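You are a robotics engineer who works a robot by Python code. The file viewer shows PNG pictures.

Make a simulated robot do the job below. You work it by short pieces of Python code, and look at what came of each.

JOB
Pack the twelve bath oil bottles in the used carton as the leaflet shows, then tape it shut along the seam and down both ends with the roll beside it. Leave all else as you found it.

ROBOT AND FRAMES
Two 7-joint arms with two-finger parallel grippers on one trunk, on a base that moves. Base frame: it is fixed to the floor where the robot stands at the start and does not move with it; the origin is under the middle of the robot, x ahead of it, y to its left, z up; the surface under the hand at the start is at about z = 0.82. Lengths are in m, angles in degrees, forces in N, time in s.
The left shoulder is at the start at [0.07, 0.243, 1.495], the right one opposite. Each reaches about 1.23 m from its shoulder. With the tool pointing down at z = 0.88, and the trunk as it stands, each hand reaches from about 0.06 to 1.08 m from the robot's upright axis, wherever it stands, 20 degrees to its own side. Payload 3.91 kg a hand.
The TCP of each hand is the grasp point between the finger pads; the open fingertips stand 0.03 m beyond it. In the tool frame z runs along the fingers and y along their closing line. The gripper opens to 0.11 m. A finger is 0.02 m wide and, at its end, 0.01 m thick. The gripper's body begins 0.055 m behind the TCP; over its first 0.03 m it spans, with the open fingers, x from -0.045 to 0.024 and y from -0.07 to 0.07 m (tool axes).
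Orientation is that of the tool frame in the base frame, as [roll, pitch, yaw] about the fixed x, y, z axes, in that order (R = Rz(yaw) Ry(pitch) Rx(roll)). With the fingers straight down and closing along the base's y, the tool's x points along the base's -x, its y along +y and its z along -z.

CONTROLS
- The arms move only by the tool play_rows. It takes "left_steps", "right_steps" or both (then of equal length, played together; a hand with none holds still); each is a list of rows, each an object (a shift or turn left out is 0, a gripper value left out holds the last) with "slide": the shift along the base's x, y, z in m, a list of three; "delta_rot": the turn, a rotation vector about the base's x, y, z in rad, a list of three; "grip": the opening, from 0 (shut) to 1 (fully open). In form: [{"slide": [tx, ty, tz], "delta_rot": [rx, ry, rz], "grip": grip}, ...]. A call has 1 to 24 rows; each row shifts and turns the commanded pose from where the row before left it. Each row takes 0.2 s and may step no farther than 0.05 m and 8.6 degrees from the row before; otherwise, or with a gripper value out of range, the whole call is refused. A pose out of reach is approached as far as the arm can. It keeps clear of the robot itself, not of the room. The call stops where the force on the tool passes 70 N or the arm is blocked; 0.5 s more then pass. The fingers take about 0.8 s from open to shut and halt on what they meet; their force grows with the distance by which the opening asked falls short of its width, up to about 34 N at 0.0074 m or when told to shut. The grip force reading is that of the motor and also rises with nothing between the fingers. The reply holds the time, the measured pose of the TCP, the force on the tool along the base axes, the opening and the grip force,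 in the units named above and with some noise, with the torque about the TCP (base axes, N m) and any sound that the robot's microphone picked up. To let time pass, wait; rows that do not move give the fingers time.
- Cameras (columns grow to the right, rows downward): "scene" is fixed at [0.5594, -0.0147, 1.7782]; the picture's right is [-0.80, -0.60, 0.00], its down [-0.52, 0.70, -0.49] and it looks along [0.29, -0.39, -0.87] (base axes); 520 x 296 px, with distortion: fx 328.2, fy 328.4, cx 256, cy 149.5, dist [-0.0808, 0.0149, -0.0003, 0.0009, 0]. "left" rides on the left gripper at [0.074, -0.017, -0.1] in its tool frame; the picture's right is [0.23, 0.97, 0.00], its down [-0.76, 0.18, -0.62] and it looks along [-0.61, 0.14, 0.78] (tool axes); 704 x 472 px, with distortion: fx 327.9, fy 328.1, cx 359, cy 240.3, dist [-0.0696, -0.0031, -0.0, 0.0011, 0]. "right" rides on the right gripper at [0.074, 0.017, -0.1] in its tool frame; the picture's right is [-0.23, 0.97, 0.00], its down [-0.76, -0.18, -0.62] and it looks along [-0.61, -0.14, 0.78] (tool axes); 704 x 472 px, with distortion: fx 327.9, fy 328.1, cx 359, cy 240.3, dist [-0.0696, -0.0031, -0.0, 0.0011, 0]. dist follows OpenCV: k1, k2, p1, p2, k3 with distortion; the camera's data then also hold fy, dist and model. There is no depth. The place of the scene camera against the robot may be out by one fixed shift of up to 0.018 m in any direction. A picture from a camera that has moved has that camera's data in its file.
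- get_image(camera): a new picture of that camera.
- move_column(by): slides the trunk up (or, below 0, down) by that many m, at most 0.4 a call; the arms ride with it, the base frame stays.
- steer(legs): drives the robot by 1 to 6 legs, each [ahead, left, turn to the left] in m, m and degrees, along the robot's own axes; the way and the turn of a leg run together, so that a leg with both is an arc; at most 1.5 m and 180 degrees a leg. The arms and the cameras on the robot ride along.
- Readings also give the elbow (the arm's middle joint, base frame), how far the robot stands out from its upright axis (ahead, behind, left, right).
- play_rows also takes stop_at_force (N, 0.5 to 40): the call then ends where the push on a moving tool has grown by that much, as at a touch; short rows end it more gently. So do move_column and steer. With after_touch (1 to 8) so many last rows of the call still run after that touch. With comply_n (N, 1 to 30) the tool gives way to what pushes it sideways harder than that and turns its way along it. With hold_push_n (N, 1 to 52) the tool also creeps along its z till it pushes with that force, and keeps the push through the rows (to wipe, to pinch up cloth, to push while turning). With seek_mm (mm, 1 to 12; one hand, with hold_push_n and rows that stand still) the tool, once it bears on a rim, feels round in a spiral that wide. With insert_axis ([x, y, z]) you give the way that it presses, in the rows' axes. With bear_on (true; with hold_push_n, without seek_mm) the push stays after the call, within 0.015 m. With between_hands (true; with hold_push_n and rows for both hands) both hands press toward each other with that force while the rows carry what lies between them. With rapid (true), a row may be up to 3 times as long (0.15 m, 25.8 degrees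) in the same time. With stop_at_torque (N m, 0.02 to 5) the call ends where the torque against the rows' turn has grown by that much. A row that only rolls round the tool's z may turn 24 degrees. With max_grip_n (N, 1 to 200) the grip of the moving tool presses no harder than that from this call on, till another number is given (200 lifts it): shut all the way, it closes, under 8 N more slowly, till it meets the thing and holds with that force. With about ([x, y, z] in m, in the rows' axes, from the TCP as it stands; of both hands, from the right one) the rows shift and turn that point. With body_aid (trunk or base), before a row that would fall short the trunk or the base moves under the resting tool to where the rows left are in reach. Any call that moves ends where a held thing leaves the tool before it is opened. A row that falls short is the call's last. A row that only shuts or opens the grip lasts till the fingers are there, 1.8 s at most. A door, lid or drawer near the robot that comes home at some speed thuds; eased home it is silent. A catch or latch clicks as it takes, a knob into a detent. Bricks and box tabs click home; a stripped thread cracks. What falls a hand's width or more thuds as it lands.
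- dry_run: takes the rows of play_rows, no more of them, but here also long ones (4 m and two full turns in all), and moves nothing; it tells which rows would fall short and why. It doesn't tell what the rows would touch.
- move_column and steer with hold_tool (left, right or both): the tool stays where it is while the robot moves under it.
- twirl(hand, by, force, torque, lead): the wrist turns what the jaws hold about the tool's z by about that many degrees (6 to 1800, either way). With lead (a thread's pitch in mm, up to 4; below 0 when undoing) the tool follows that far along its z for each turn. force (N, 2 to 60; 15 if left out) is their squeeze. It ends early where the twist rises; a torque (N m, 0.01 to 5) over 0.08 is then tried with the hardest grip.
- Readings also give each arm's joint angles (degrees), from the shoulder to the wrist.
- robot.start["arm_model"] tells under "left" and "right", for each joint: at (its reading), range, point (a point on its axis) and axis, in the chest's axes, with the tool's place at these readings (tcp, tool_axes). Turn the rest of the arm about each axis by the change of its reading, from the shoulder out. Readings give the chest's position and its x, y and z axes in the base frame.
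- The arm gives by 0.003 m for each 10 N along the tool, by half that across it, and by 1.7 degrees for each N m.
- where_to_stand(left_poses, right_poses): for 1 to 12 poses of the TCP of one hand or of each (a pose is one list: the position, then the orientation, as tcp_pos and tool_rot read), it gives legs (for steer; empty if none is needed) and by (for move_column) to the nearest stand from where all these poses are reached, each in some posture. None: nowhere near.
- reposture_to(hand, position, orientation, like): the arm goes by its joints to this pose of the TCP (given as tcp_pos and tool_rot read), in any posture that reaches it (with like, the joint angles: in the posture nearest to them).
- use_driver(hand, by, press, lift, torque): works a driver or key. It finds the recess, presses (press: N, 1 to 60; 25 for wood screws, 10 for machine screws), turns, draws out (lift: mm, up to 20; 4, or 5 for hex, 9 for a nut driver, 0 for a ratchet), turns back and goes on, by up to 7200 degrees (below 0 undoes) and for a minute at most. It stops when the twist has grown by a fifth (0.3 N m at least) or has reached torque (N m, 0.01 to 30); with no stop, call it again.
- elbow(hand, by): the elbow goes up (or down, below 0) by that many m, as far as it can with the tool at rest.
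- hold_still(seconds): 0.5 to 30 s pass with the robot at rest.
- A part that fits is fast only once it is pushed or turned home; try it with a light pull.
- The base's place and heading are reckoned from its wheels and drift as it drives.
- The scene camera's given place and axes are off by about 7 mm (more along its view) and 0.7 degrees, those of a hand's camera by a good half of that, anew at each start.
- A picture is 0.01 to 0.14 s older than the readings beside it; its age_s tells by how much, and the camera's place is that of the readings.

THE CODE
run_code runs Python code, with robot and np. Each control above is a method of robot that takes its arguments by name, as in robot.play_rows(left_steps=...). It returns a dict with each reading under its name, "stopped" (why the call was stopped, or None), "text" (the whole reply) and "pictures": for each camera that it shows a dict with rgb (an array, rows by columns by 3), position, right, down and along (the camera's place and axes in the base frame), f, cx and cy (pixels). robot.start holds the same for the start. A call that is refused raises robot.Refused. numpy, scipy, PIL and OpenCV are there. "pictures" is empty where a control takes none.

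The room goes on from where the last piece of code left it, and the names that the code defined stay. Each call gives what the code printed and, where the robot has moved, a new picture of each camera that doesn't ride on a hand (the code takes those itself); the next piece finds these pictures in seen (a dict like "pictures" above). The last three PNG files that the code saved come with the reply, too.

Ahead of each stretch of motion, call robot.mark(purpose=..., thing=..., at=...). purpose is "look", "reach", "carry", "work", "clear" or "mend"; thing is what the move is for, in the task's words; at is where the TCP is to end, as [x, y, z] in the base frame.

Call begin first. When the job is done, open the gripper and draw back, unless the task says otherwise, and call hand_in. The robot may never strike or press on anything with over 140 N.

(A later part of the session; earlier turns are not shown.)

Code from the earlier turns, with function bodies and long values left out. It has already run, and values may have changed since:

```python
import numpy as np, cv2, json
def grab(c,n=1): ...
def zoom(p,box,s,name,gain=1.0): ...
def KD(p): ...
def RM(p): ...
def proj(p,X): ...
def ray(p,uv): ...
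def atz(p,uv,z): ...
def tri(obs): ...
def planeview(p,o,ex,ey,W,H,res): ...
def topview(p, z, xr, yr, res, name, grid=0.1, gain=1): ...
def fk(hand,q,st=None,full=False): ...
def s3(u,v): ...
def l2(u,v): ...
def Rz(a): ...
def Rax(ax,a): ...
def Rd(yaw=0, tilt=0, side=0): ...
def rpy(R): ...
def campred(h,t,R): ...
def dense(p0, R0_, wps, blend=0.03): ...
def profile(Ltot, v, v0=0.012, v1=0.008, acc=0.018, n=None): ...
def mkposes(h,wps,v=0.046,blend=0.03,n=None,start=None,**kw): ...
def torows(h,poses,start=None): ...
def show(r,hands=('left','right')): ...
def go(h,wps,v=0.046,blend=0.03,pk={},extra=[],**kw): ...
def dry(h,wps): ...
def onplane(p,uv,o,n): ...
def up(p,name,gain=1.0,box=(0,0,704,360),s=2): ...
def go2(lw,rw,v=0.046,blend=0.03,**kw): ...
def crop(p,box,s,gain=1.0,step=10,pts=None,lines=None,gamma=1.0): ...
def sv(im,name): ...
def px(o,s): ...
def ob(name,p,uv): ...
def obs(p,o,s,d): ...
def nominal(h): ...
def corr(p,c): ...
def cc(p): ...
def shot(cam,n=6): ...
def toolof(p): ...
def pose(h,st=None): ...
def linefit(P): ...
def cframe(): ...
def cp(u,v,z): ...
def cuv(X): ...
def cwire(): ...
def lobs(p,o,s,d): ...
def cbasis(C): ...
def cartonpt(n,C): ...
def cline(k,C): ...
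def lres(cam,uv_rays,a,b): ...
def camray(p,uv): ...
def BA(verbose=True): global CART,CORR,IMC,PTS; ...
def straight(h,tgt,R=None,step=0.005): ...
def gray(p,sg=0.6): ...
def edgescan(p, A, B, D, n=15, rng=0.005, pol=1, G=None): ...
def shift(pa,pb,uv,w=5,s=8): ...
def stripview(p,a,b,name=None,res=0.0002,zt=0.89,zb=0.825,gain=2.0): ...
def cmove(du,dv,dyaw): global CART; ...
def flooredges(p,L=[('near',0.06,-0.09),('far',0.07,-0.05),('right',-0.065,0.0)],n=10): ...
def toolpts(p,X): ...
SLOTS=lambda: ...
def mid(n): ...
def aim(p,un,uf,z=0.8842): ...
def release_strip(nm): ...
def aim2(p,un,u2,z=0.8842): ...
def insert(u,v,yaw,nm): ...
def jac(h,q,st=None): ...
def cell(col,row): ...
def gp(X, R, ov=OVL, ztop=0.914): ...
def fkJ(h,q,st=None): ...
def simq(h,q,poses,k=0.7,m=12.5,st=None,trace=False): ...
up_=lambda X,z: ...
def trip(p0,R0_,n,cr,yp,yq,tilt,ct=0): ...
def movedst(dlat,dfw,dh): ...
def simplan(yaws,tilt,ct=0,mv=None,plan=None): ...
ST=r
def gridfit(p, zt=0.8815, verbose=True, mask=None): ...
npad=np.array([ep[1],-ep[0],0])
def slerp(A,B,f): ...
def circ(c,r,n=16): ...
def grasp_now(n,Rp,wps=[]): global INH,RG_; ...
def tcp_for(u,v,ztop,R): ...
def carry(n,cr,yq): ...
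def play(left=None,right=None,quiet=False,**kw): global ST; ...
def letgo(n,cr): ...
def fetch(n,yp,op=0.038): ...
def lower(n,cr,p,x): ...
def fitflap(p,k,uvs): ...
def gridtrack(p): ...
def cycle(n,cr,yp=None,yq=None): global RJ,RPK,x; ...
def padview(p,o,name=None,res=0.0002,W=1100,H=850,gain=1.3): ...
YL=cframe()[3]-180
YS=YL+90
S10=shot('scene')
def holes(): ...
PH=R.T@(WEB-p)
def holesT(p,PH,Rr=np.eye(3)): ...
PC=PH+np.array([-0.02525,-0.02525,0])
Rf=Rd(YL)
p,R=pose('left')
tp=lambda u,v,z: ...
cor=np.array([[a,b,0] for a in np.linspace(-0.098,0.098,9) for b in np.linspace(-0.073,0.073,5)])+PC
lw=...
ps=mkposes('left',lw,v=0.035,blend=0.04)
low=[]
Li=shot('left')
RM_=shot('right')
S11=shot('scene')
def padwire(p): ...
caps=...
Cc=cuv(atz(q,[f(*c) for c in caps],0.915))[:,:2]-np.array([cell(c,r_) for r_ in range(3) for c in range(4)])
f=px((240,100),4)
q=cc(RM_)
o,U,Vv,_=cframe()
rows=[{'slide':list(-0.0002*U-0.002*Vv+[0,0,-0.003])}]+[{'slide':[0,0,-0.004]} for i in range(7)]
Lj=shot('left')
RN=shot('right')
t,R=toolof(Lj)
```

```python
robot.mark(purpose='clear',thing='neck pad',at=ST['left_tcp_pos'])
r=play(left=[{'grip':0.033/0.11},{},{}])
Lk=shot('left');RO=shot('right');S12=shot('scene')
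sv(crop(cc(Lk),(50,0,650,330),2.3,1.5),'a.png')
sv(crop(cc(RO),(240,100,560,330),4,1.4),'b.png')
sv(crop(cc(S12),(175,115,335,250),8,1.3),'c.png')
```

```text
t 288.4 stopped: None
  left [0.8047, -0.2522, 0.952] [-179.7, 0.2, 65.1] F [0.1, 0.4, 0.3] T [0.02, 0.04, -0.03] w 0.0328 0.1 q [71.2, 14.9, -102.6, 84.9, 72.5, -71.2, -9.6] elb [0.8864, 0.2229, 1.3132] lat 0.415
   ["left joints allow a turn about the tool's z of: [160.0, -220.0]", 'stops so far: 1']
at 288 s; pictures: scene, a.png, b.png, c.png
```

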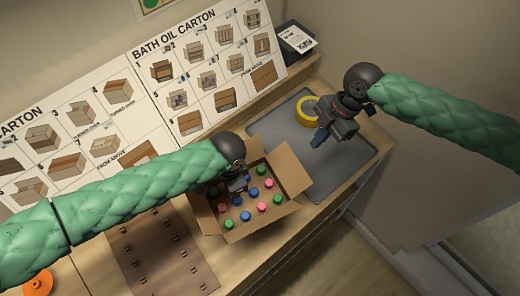

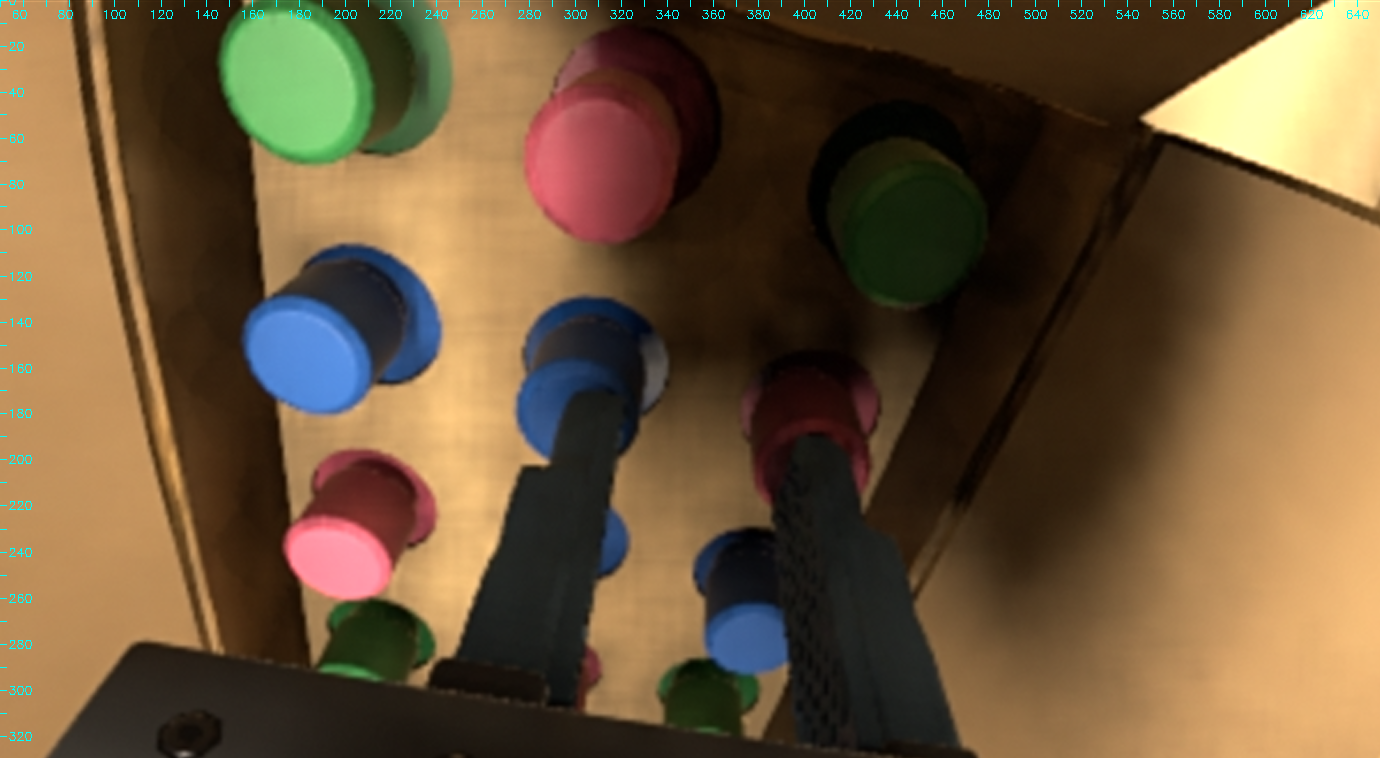

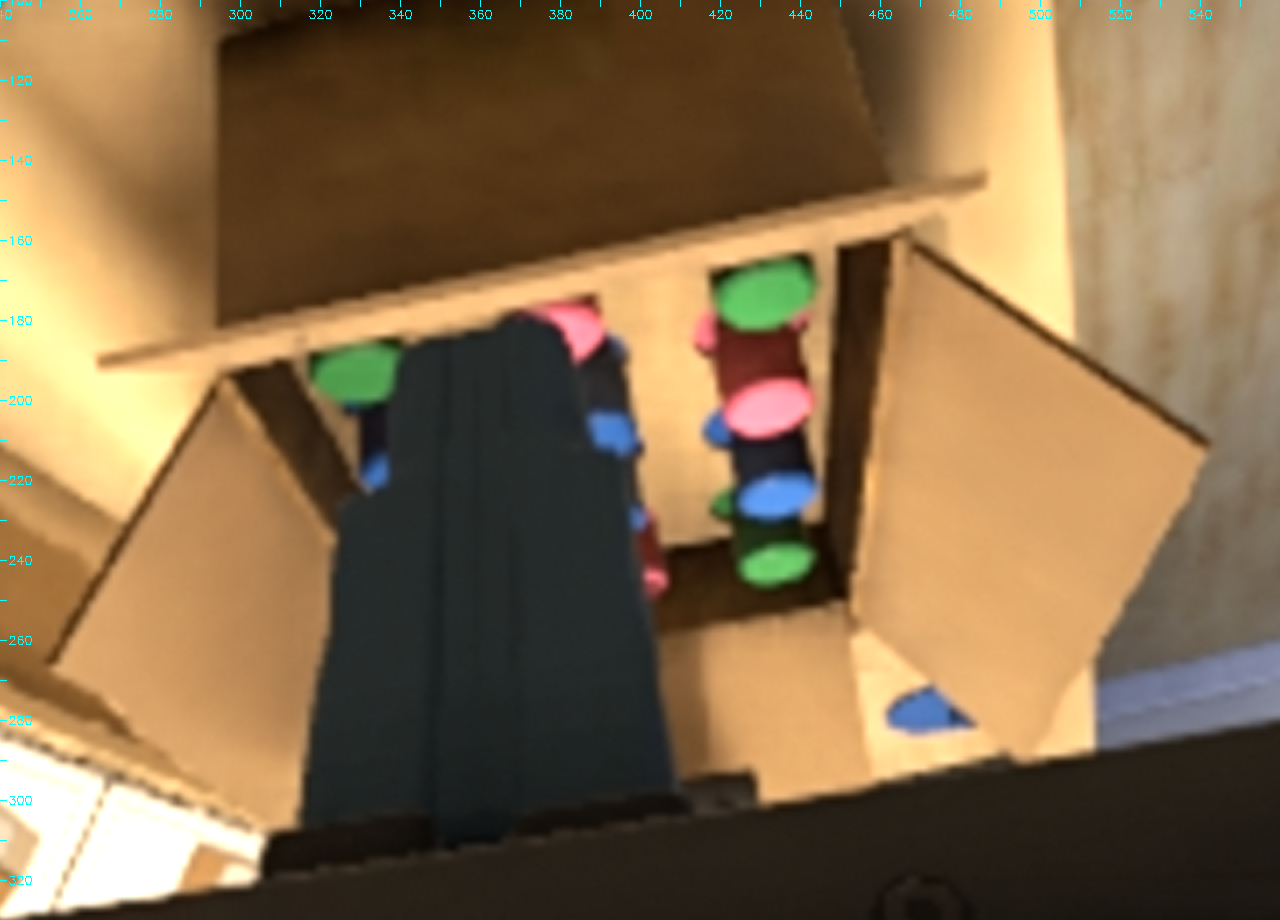

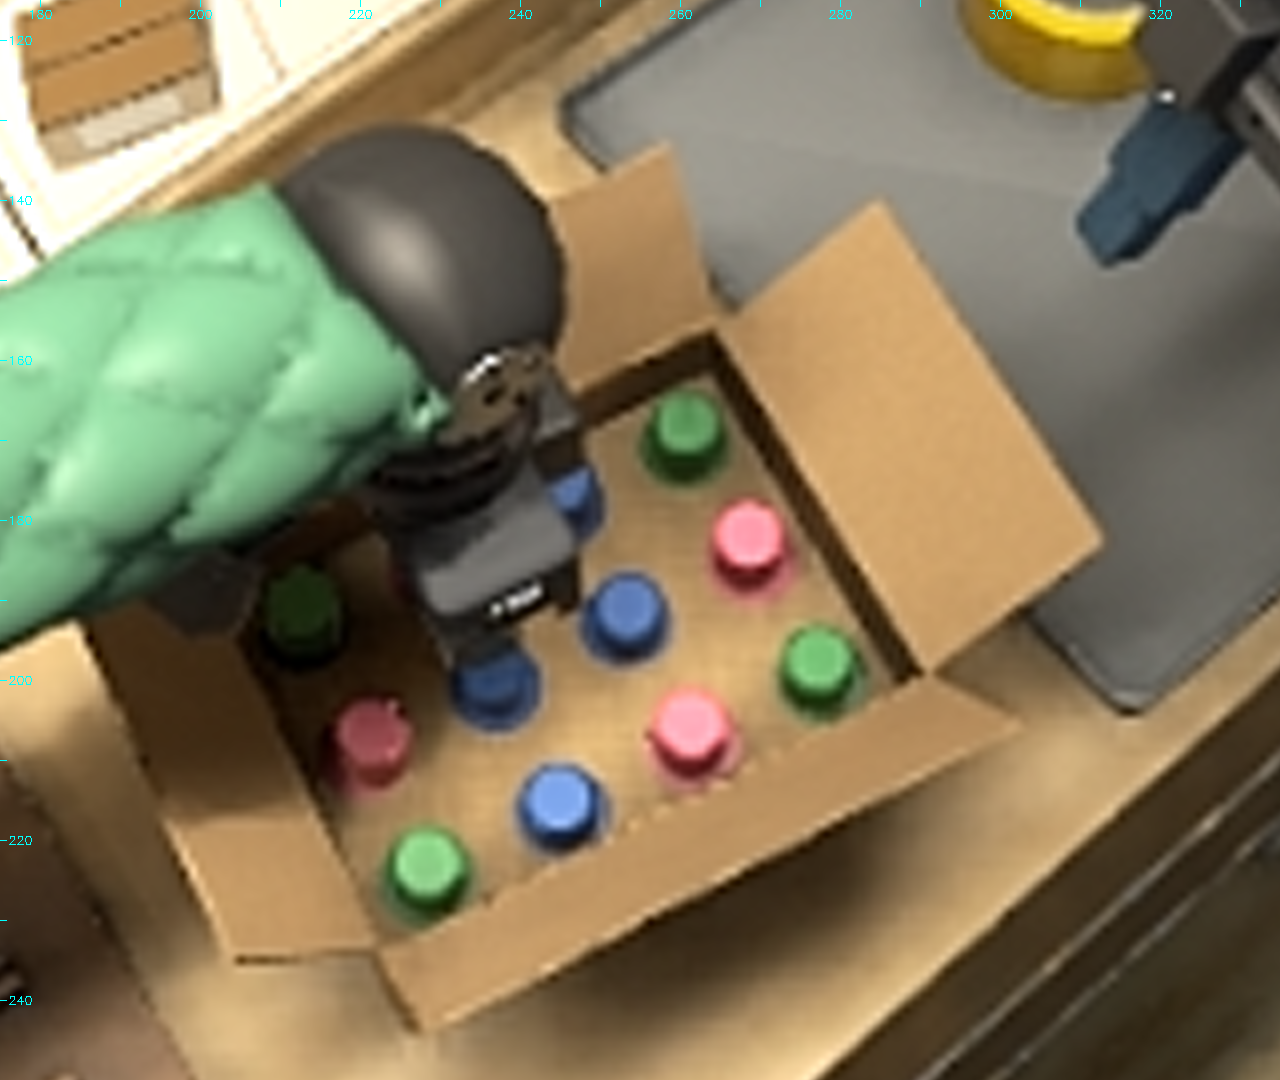

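```python
cmove(-0.0003,-0.001,0);CART[11]=np.radians(51)
RLE=Rd(YL,25);RRE=Rd(YL+180,25)
def tipP(u,v,z,R): return cp(u,v,z)-0.03*R[:,2]
p,R=pose('left')
lw=[(up_(p,1.0),R,0.0),(tipP(0.06,0.015,1.03,Rd(YL,8)),Rd(YL,8)),(tipP(0.185,0,1.025,RLE),RLE),(tipP(0.16,0,0.958,RLE),RLE)]
rw=[(tipP(-0.185,0,0.95,RRE),RRE)]
robot.mark(purpose='reach',thing='end flaps',at=list(lw[-1][0]))
print(simq('right',ST['right_joint angles'],mkposes('right',rw),1,12.5))
r=go2(lw,rw,blend=0.03)
Ll=shot('left');RP=shot('right');S13=shot('scene')
sv(crop(cc(S13),(145,95,355,270),6,1.3,lines=cwire()),'a.png')
```

```text
(array([ 40.3669,  53.981 , -58.1746,  94.6456,  85.1445, -70.2476, -66.2849]), array([ 0.1543, -0.5194,  1.2466]))
t 291.5 stopped: None
  left [0.8444, -0.1081, 0.9856] [179.6, 24.9, 65.2] F [-0.3, -0.4, -0.2] T [0.01, -0.01, 0.04] w 0.0 26.4 q [65.3, 39.1, -95.1, 103.4, 73.6, -50.9, -19.8] elb [0.9062, 0.4513, 1.3078] lat 0.642
  right [0.687, -0.4457, 0.9788] [-179.8, 25.0, -114.6] F [0.5, -1.3, 0.2] T [0.01, 0.03, -0.03] w 0.0 26.1 q [40.1, 53.9, -57.9, 94.7, 84.6, -70.1, -66.6] elb [0.1535, -0.5185, 1.2479] lat -0.471
   ["left joints allow a turn about the tool's z of: [150.0, -200.0]", "right joints allow a turn about the tool's z of: [240.0, -100.0]", 'stops so far: 1']
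at 292 s; pictures: scene, a.png
```

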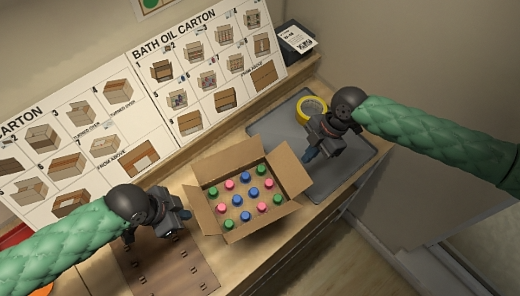

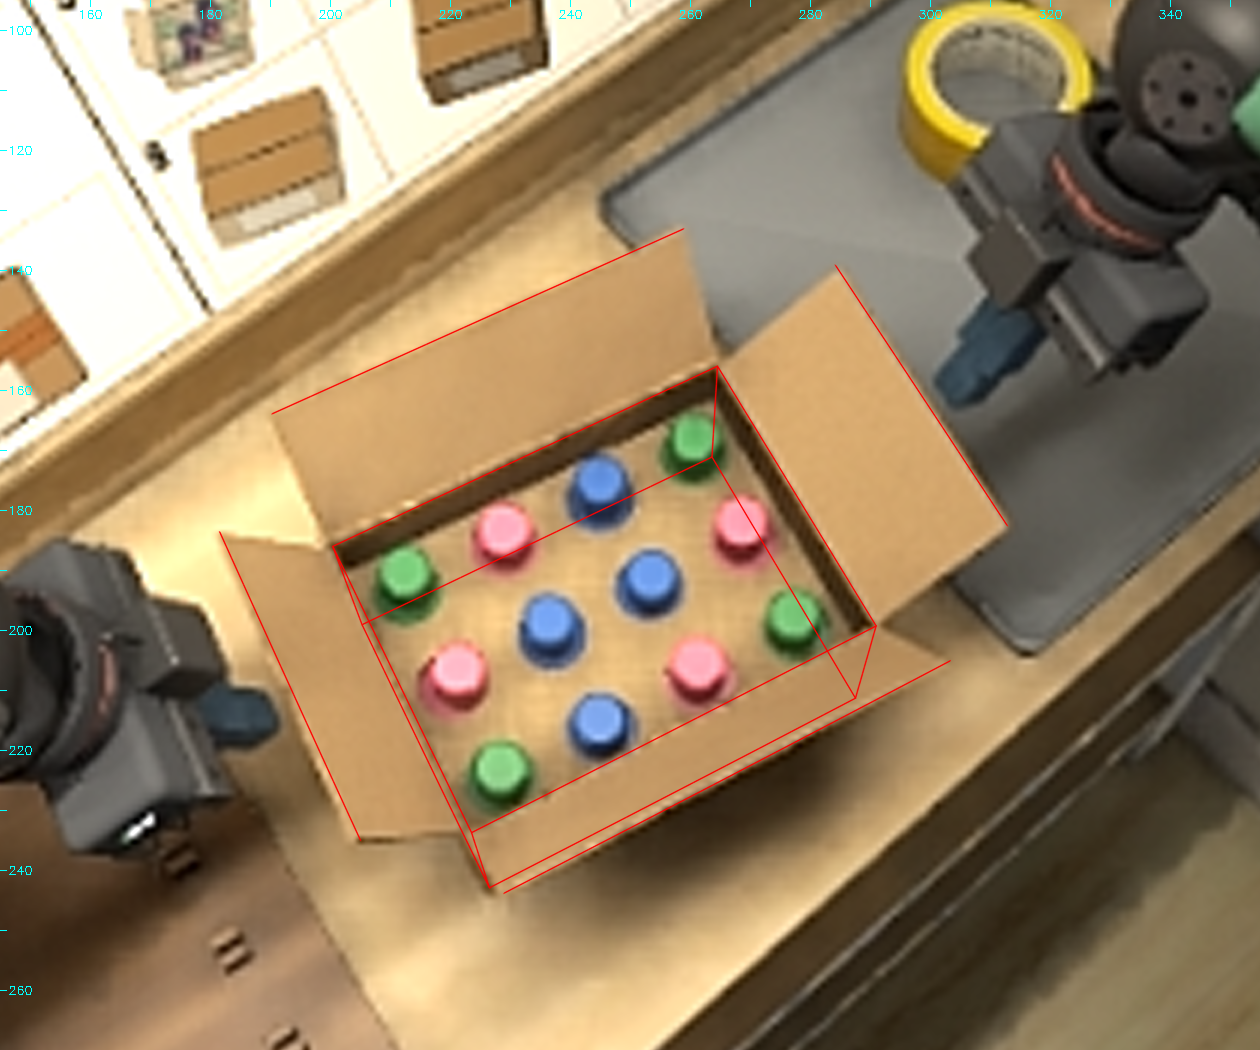

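```python
arc=[(0.135,0.968),(0.112,0.977),(0.086,0.976),(0.064,0.960),(0.054,0.938)]
lw=[(tipP(s,0,z,RLE),RLE) for s,z in arc];rw=[(tipP(-s,0,z,RRE),RRE) for s,z in arc]
robot.mark(purpose='work',thing='fold the end flaps',at=list(lw[-1][0]))
r=go2(lw,rw,v=0.012,blend=0.012)
Lm=shot('left');RQ=shot('right');S14=shot('scene')
sv(crop(cc(S14),(145,95,355,270),6,1.3),'a.png')
sv(np.vstack([crop(cc(x),(0,0,704,330),1.8,1.3) for x in(Lm,RQ)]),'b.png')
```

```text
t 294.8 stopped: None
  left [0.7997, -0.2044, 0.9653] [-179.9, 25.2, 64.8] F [0.8, 0.4, 0.2] T [-0.01, 0.01, 0.0] w 0.0 26.2 q [64.7, 28.2, -95.7, 96.5, 71.4, -51.0, -15.4] elb [0.9003, 0.3509, 1.2838] lat 0.543
  right [0.7436, -0.3237, 0.9644] [179.9, 25.2, -115.0] F [0.9, -0.6, -0.5] T [0.04, -0.03, 0.01] w 0.0 26.4 q [41.0, 45.7, -61.3, 98.2, 76.7, -69.4, -54.4] elb [0.2153, -0.4904, 1.203] lat -0.430
   ["left joints allow a turn about the tool's z of: [160.0, -230.0]", "right joints allow a turn about the tool's z of: [230.0, -110.0]", 'stops so far: 1']
at 295 s; pictures: scene, a.png, b.png
```

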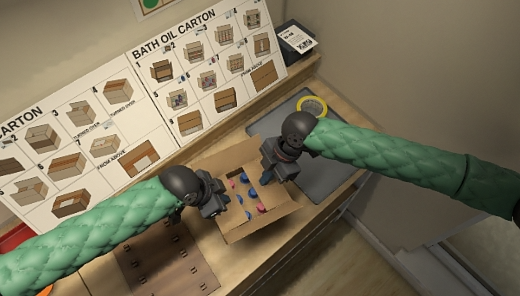

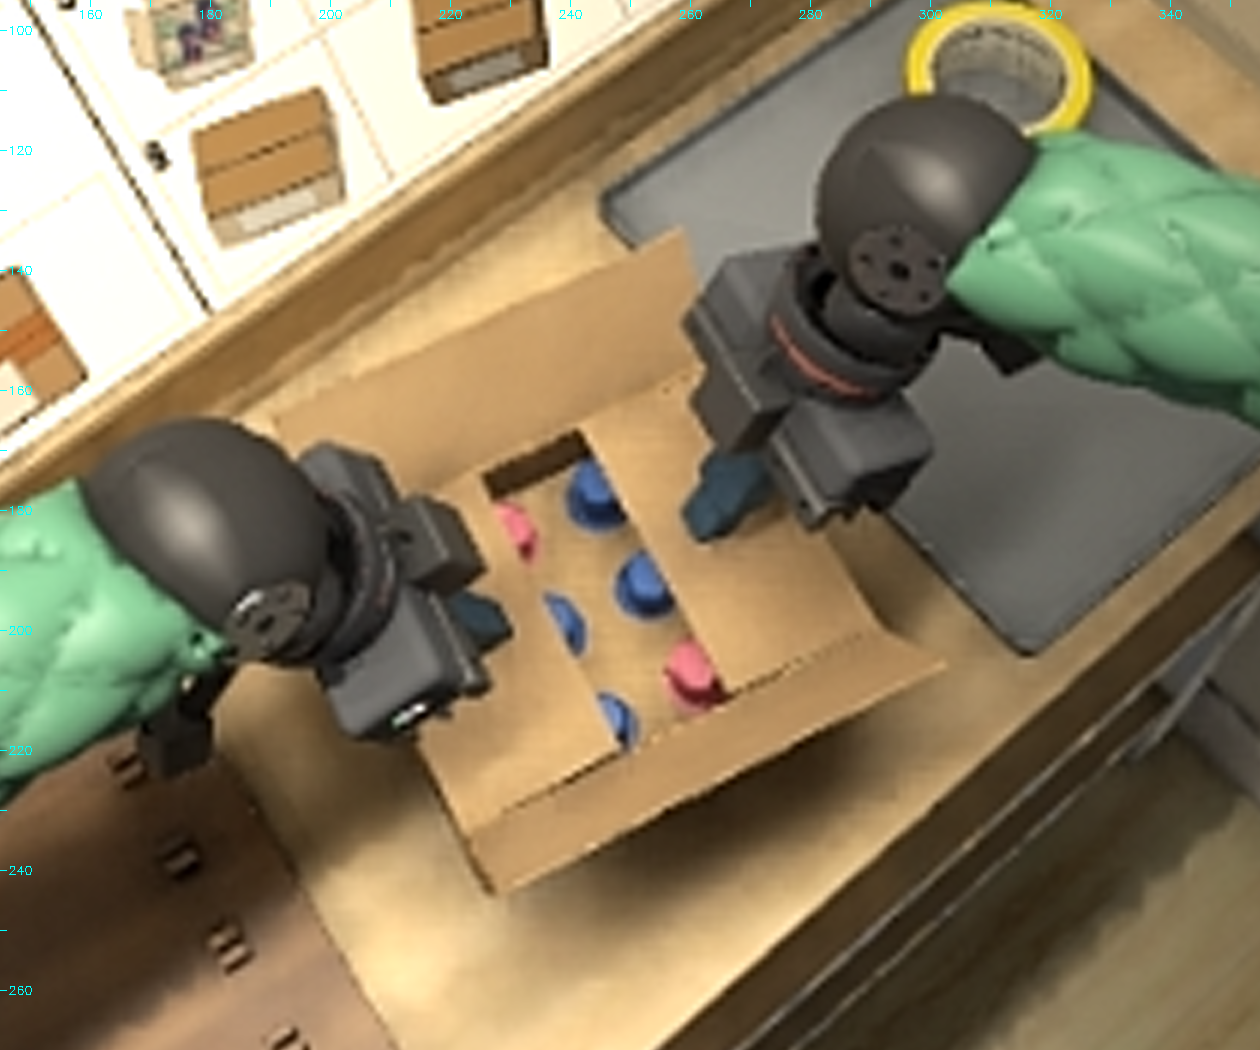

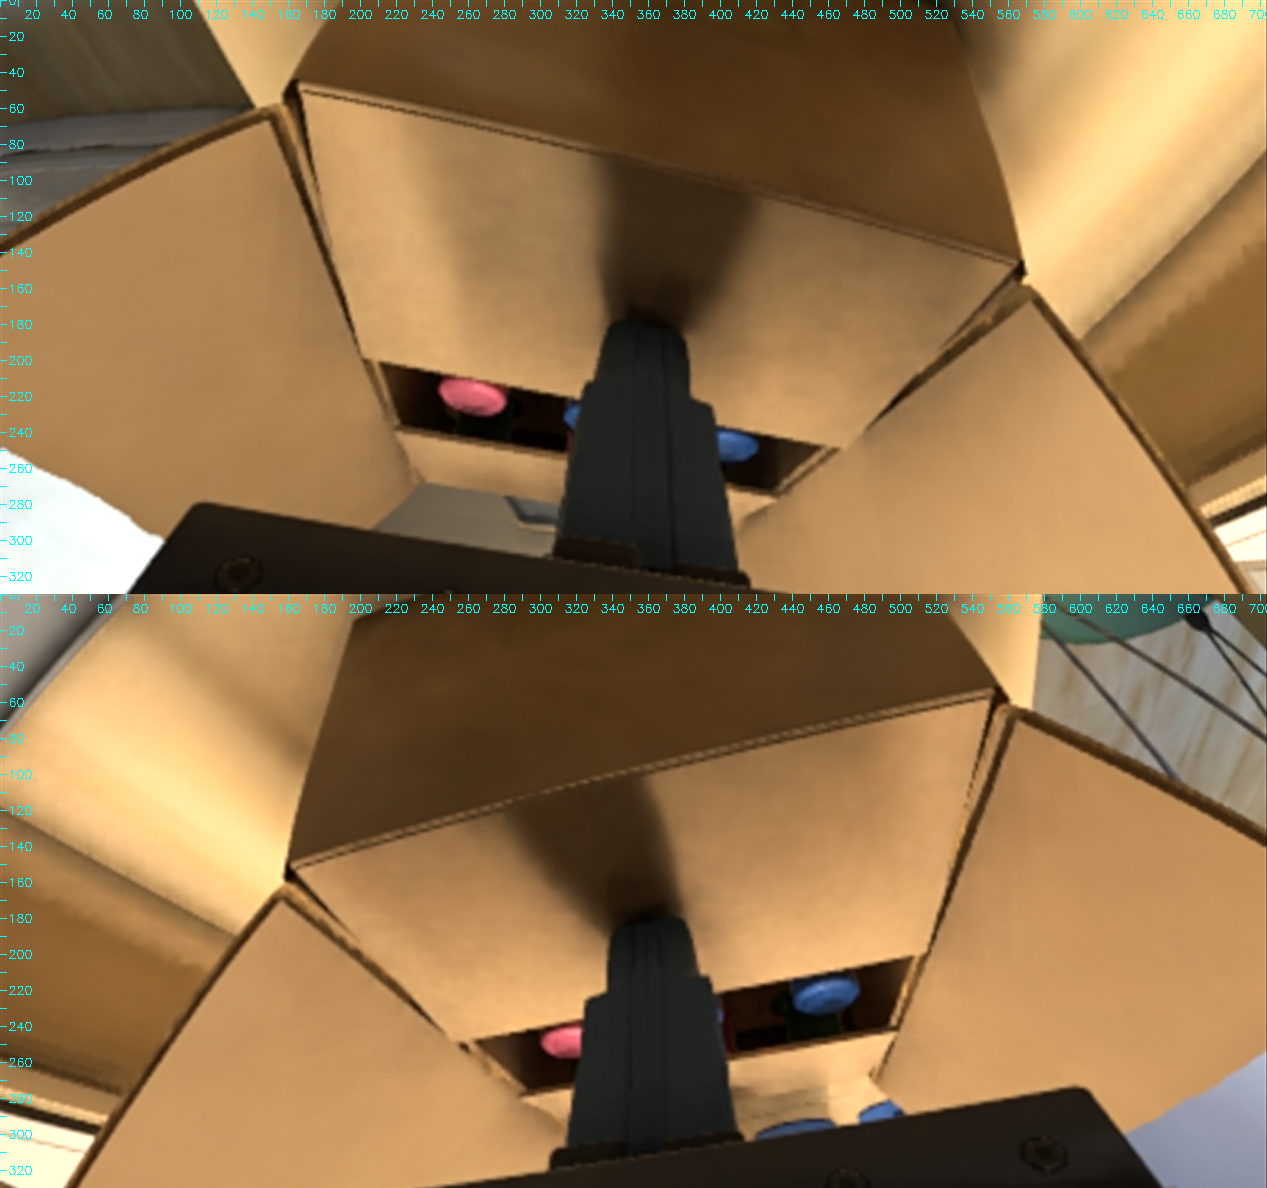

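```python
r=play(left=[{'slide':[0,0,-0.004]}]*4,right=[{'slide':[0,0,-0.004]}]*4,stop_at_force=5)
print([cuv(pose(h)[0]+0.03*pose(h)[1][:,2]) for h in('left','right')])
lw=[(tipP(0.054,0.02,1.02,RLE),RLE),(tipP(0.047,0.142,1.025,RLE),RLE),(tipP(0.047,0.138,0.965,RLE),RLE)]
rw=[(tipP(-0.054,-0.02,1.02,RRE),RRE),(tipP(-0.047,-0.146,1.025,RRE),RRE),(tipP(-0.047,-0.142,0.965,RRE),RRE)]
robot.mark(purpose='reach',thing='long flaps',at=list(lw[-1][0]))
r=go2(lw,rw,blend=0.022,v=0.04)
Ln=shot('left');RR=shot('right');S15=shot('scene')
sv(crop(cc(S15),(145,95,355,270),6,1.3),'a.png')
sv(np.vstack([crop(cc(x),(0,0,704,330),1.8,1.3) for x in(Ln,RR)]),'b.png')
```

```text
t 296.0 stopped: stopped in row 3 (right hand): the force on the tool changed by as much as was asked; the commanded pose now lies on the row's line, as far along as the tool got
  left [0.8, -0.2037, 0.9612] [-179.9, 25.2, 64.8] F [0.7, 0.6, -0.9] T [-0.02, 0.02, -0.02] w 0.0 26.6 q [64.4, 28.2, -95.6, 96.3, 71.2, -50.9, -15.5] elb [0.8991, 0.3504, 1.2791] lat 0.542
  right [0.7433, -0.3248, 0.9616] [179.9, 25.2, -115.0] F [0.4, -0.3, 0.5] T [-0.01, 0.01, 0.02] w 0.0 26.6 q [40.8, 45.6, -61.4, 97.9, 76.6, -69.2, -54.6] elb [0.2143, -0.4911, 1.2044] lat -0.431
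   ["left joints allow a turn about the tool's z of: [160.0, -230.0]", "right joints allow a turn about the tool's z of: [230.0, -110.0]", 'heard: thud, thud', 'stops so far: 1', "stopped in row 3 (right hand): the force on the tool changed by as much as was asked; the commanded pose now lies on the row's line, as far along as the tool got"]
[array([0.0541, 0.0001, 0.9348]), array([-0.0535,  0.0005,  0.9346])]
t 299.4 stopped: None
  left [0.9228, -0.269, 0.994] [-179.9, 25.2, 64.8] F [0.3, 0.0, 0.0] T [0.0, 0.03, -0.01] w 0.0 26.6 q [67.6, 22.6, -91.0, 78.5, 84.6, -54.3, -32.5] elb [0.901, 0.2967, 1.2985] lat 0.490
  right [0.6176, -0.258, 0.9912] [180.0, 25.2, -115.0] F [-0.3, 0.9, 0.0] T [-0.02, 0.01, 0.0] w 0.0 26.5 q [34.0, 55.9, -61.8, 117.6, 71.9, -66.0, -44.0] elb [0.1132, -0.5046, 1.2312] lat -0.467
   ["left joints allow a turn about the tool's z of: [130.0, -210.0]", "right joints allow a turn about the tool's z of: [250.0, -130.0]", 'stops so far: 1']
at 299 s; pictures: scene, a.png, b.png
```

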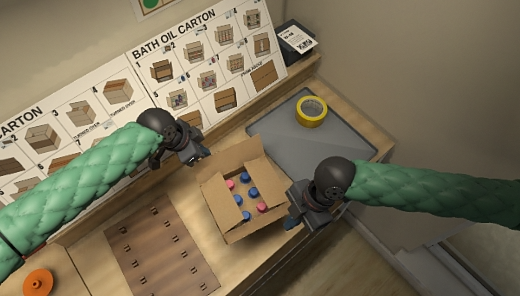

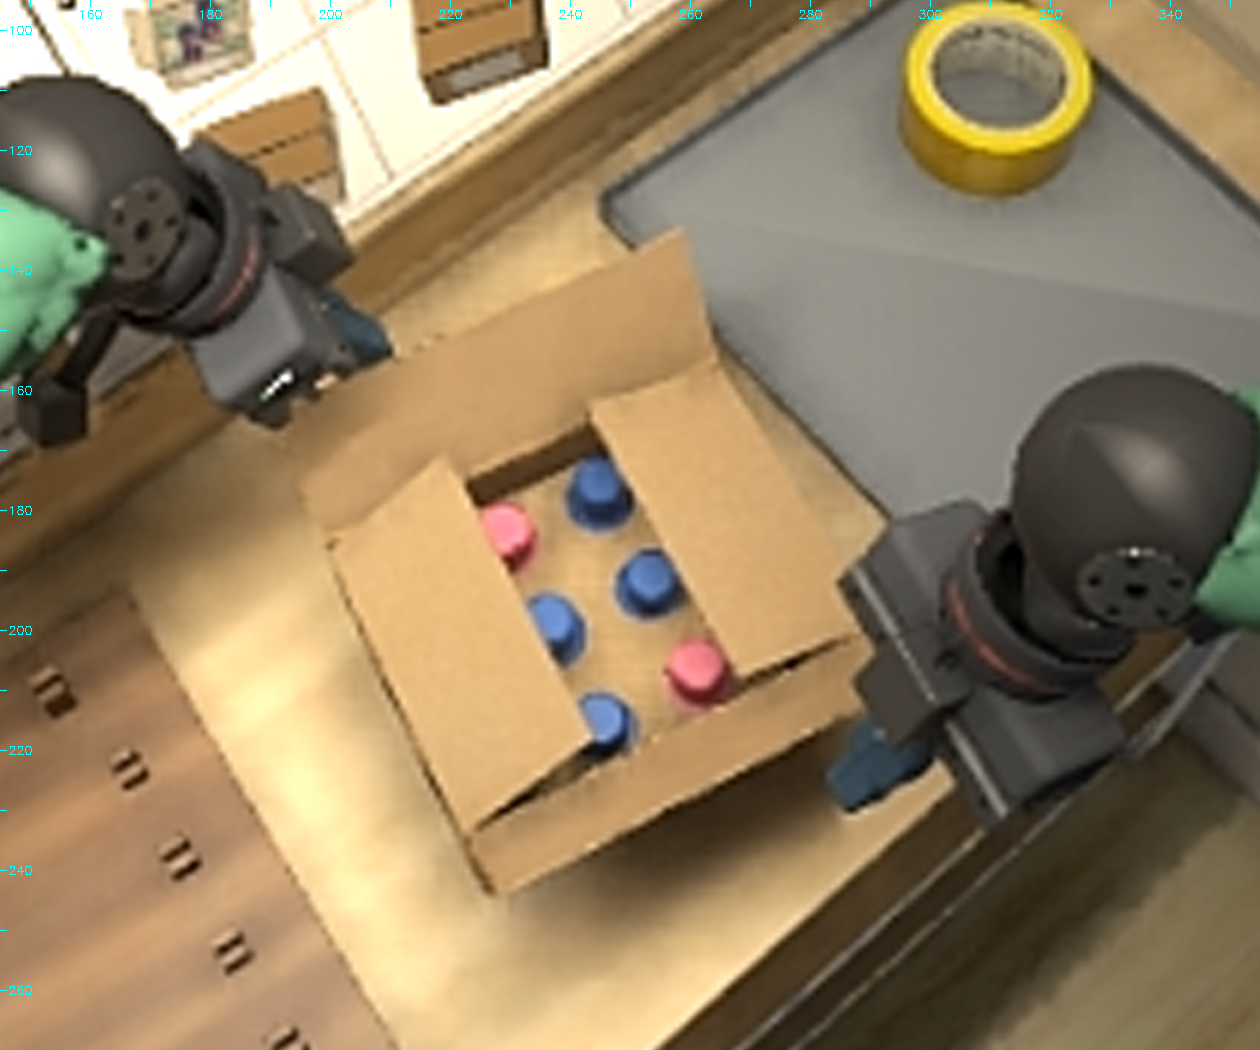

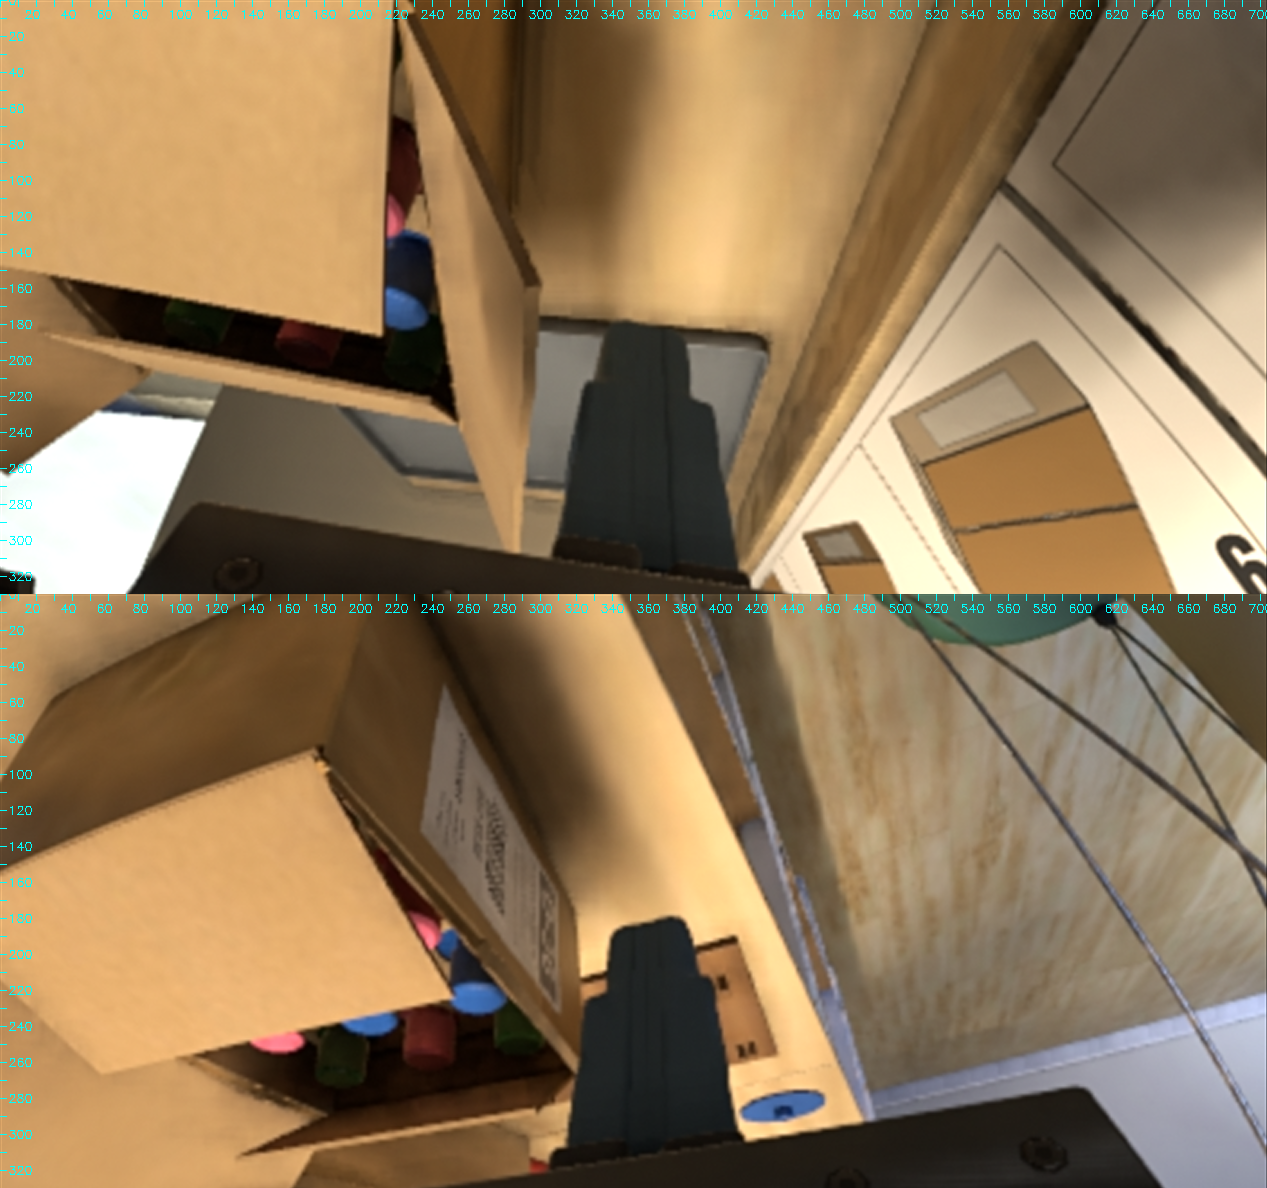

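```python
arc=[(0.104,0.974),(0.083,0.980),(0.062,0.978),(0.042,0.964),(0.032,0.948)]
lw=[(tipP(0.047,s,z,RLE),RLE) for s,z in arc];rw=[(tipP(-0.047,-s,z,RRE),RRE) for s,z in arc]
robot.mark(purpose='work',thing='fold the long flaps',at=list(lw[-1][0]))
r=go2(lw,rw,v=0.0065,blend=0.012,stop_at_force=7)
print([cuv(pose(h)[0]+0.03*pose(h)[1][:,2]) for h in('left','right')])
Lo=shot('left');RS=shot('right');S16=shot('scene')
sv(crop(cc(S16),(145,95,355,270),6,1.3),'a.png')
sv(np.vstack([crop(cc(x),(0,0,704,330),1.8,1.3) for x in(Lo,RS)]),'b.png')
```

```text
t 302.5 stopped: stopped in row 10 (right hand): the force on the tool changed by as much as was asked; the commanded pose now lies on the row's line, as far along as the tool got
  left [0.8751, -0.2465, 1.0058] [179.9, 24.7, 65.3] F [0.4, -0.7, 0.2] T [0.01, 0.01, -0.03] w 0.0 26.5 q [67.8, 25.3, -92.4, 87.2, 79.7, -54.2, -24.0] elb [0.9078, 0.3194, 1.3066] lat 0.514
  right [0.664, -0.2818, 1.0061] [179.9, 25.2, -114.6] F [0.2, 0.9, 0.0] T [-0.02, 0.0, 0.0] w 0.0 27.0 q [37.7, 52.8, -60.7, 112.5, 75.2, -69.1, -47.1] elb [0.1516, -0.5062, 1.2299] lat -0.460
   ["left joints allow a turn about the tool's z of: [140.0, -200.0]", "right joints allow a turn about the tool's z of: [240.0, -120.0]", 'stops so far: 1', "stopped in row 10 (right hand): the force on the tool changed by as much as was asked; the commanded pose now lies on the row's line, as far along as the tool got"]
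[array([0.0475, 0.0872, 0.9781]), array([-0.0472, -0.0896,  0.9794])]
at 302 s; pictures: scene, a.png, b.png
```

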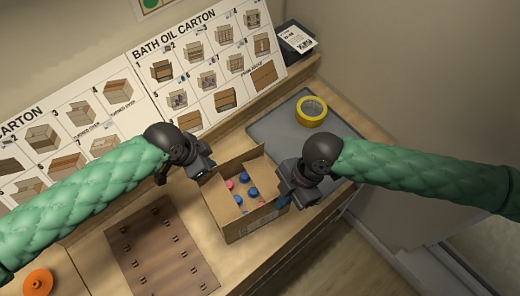

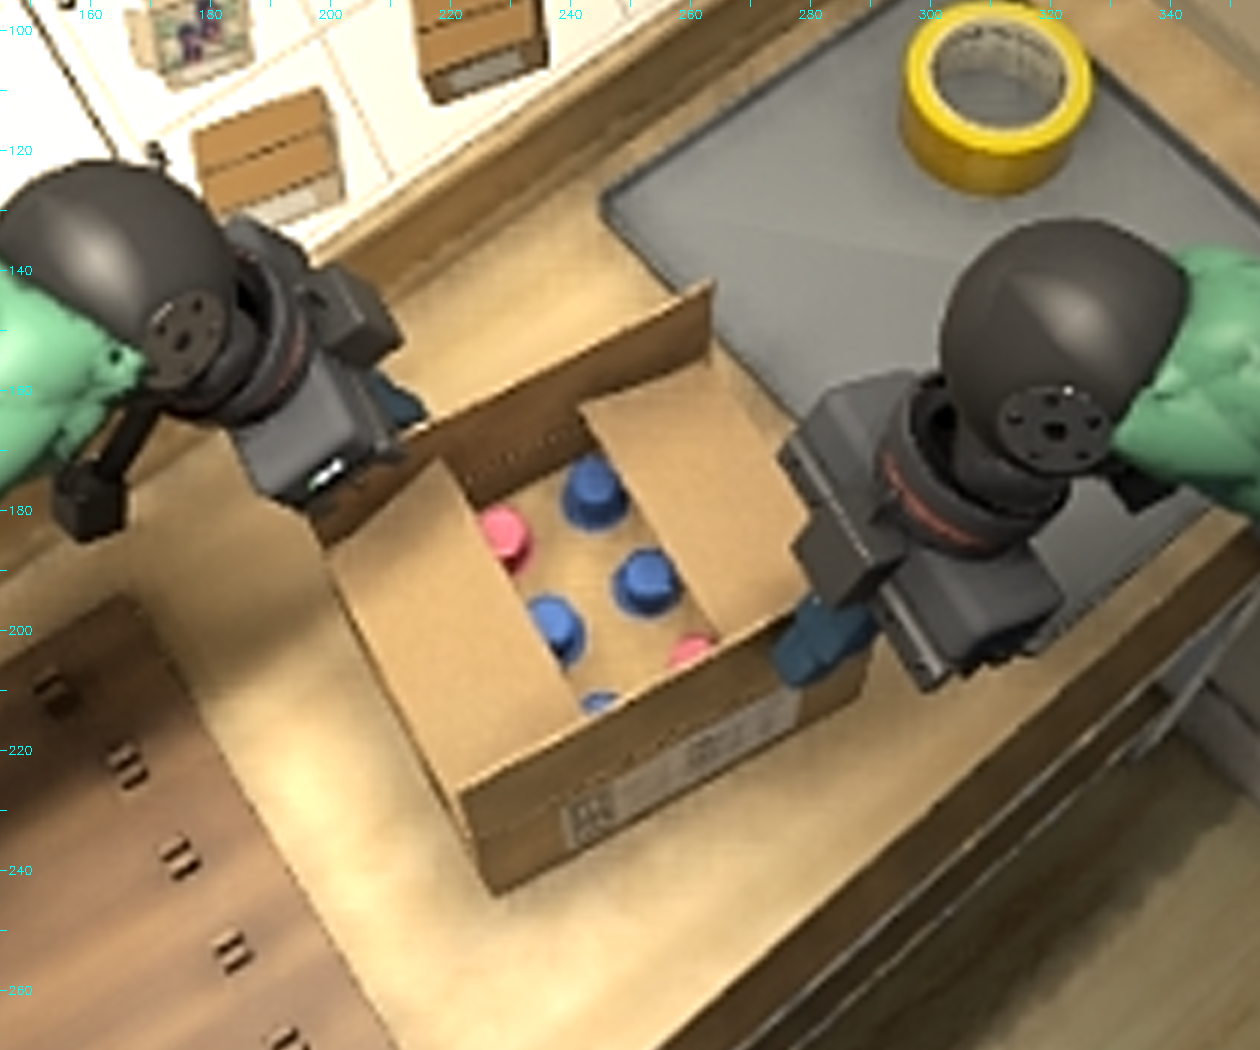

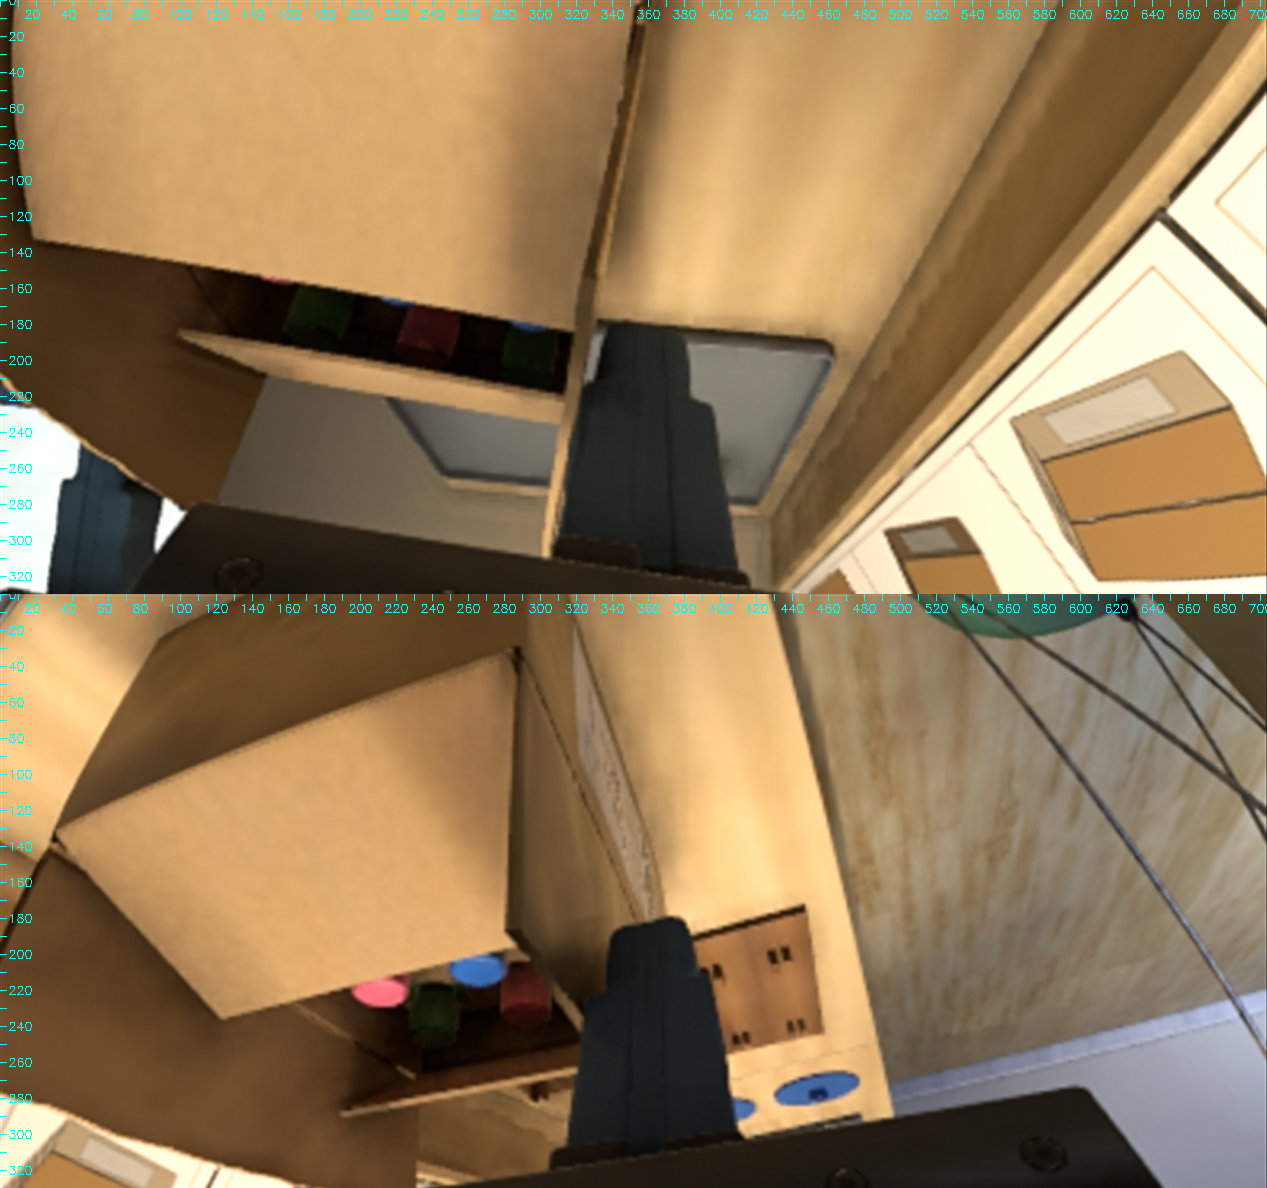

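```python
RL30=Rd(YL,30);RH_=Rd(YS,0)
lw=[(tipP(0.066,0.092,0.978,Rd(YL,27)),Rd(YL,27)),(tipP(0.086,0.091,0.978,RL30),RL30)]
rw=[(tipP(-0.045,-0.094,1.028,Rd(YL+165,20)),Rd(YL+165,20)),(tipP(-0.005,-0.036,1.028,Rd(YS+8,2)),Rd(YS+8,2),0.074),(tipP(0,-0.033,0.966,RH_),RH_)]
robot.mark(purpose='mend',thing='hold the end flaps down',at=list(tipP(0,-0.033,0.927,RH_)))
r=go2(lw,rw,blend=0.02,v=0.04)
r=play(right=straight('right',tipP(0,-0.033,0.92,RH_),RH_,0.005),stop_at_force=5)
print([cuv(pose(h)[0]+0.03*pose(h)[1][:,2]) for h in('left','right')])
Lo=shot('left');RS=shot('right');S16=shot('scene')
sv(crop(cc(S16),(145,95,355,270),6,1.3),'a.png')
sv(np.vstack([crop(cc(x),(0,0,704,330),1.8,1.3) for x in(Lo,RS)]),'b.png')
```

```text
t 306.9 stopped: None
  left [0.8955, -0.2115, 1.0041] [-180.0, 29.9, 64.9] F [0.1, -1.0, 0.6] T [0.0, -0.02, 0.0] w 0.0 26.3 q [65.3, 30.1, -89.6, 89.2, 82.9, -50.8, -30.1] elb [0.9063, 0.3678, 1.2924] lat 0.561
  right [0.7417, -0.251, 0.997] [-180.0, -0.2, 155.1] F [0.0, 0.3, 0.1] T [-0.02, 0.03, 0.01] w 0.0745 0.1 q [38.7, 35.8, -57.8, 106.6, 50.8, -97.4, 51.1] elb [0.2714, -0.439, 1.1511] lat -0.368
   ["left joints allow a turn about the tool's z of: [140.0, -200.0]", "right joints allow a turn about the tool's z of: [140.0, -230.0]", 'stops so far: 1']
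t 309.4 stopped: stopped in row 10 (right hand): the force on the tool changed by as much as was asked; the commanded pose now lies on the row's line, as far along as the tool got
  right [0.7412, -0.2523, 0.9578] [179.9, -0.2, 155.1] F [0.9, 0.1, -0.4] T [-0.02, 0.01, 0.0] w 0.0745 0.2 q [37.0, 35.2, -58.7, 104.1, 48.7, -94.5, 49.8] elb [0.2669, -0.4301, 1.1381] lat -0.360
   ["right joints allow a turn about the tool's z of: [170.0, -230.0]", 'heard: thud, thud', 'stops so far: 1', "stopped in row 10 (right hand): the force on the tool changed by as much as was asked; the commanded pose now lies on the row's line, as far along as the tool got"]
[array([0.0863, 0.0918, 0.977 ]), array([-0.0011, -0.0329,  0.9288])]
at 309 s; pictures: scene, a.png, b.png
```

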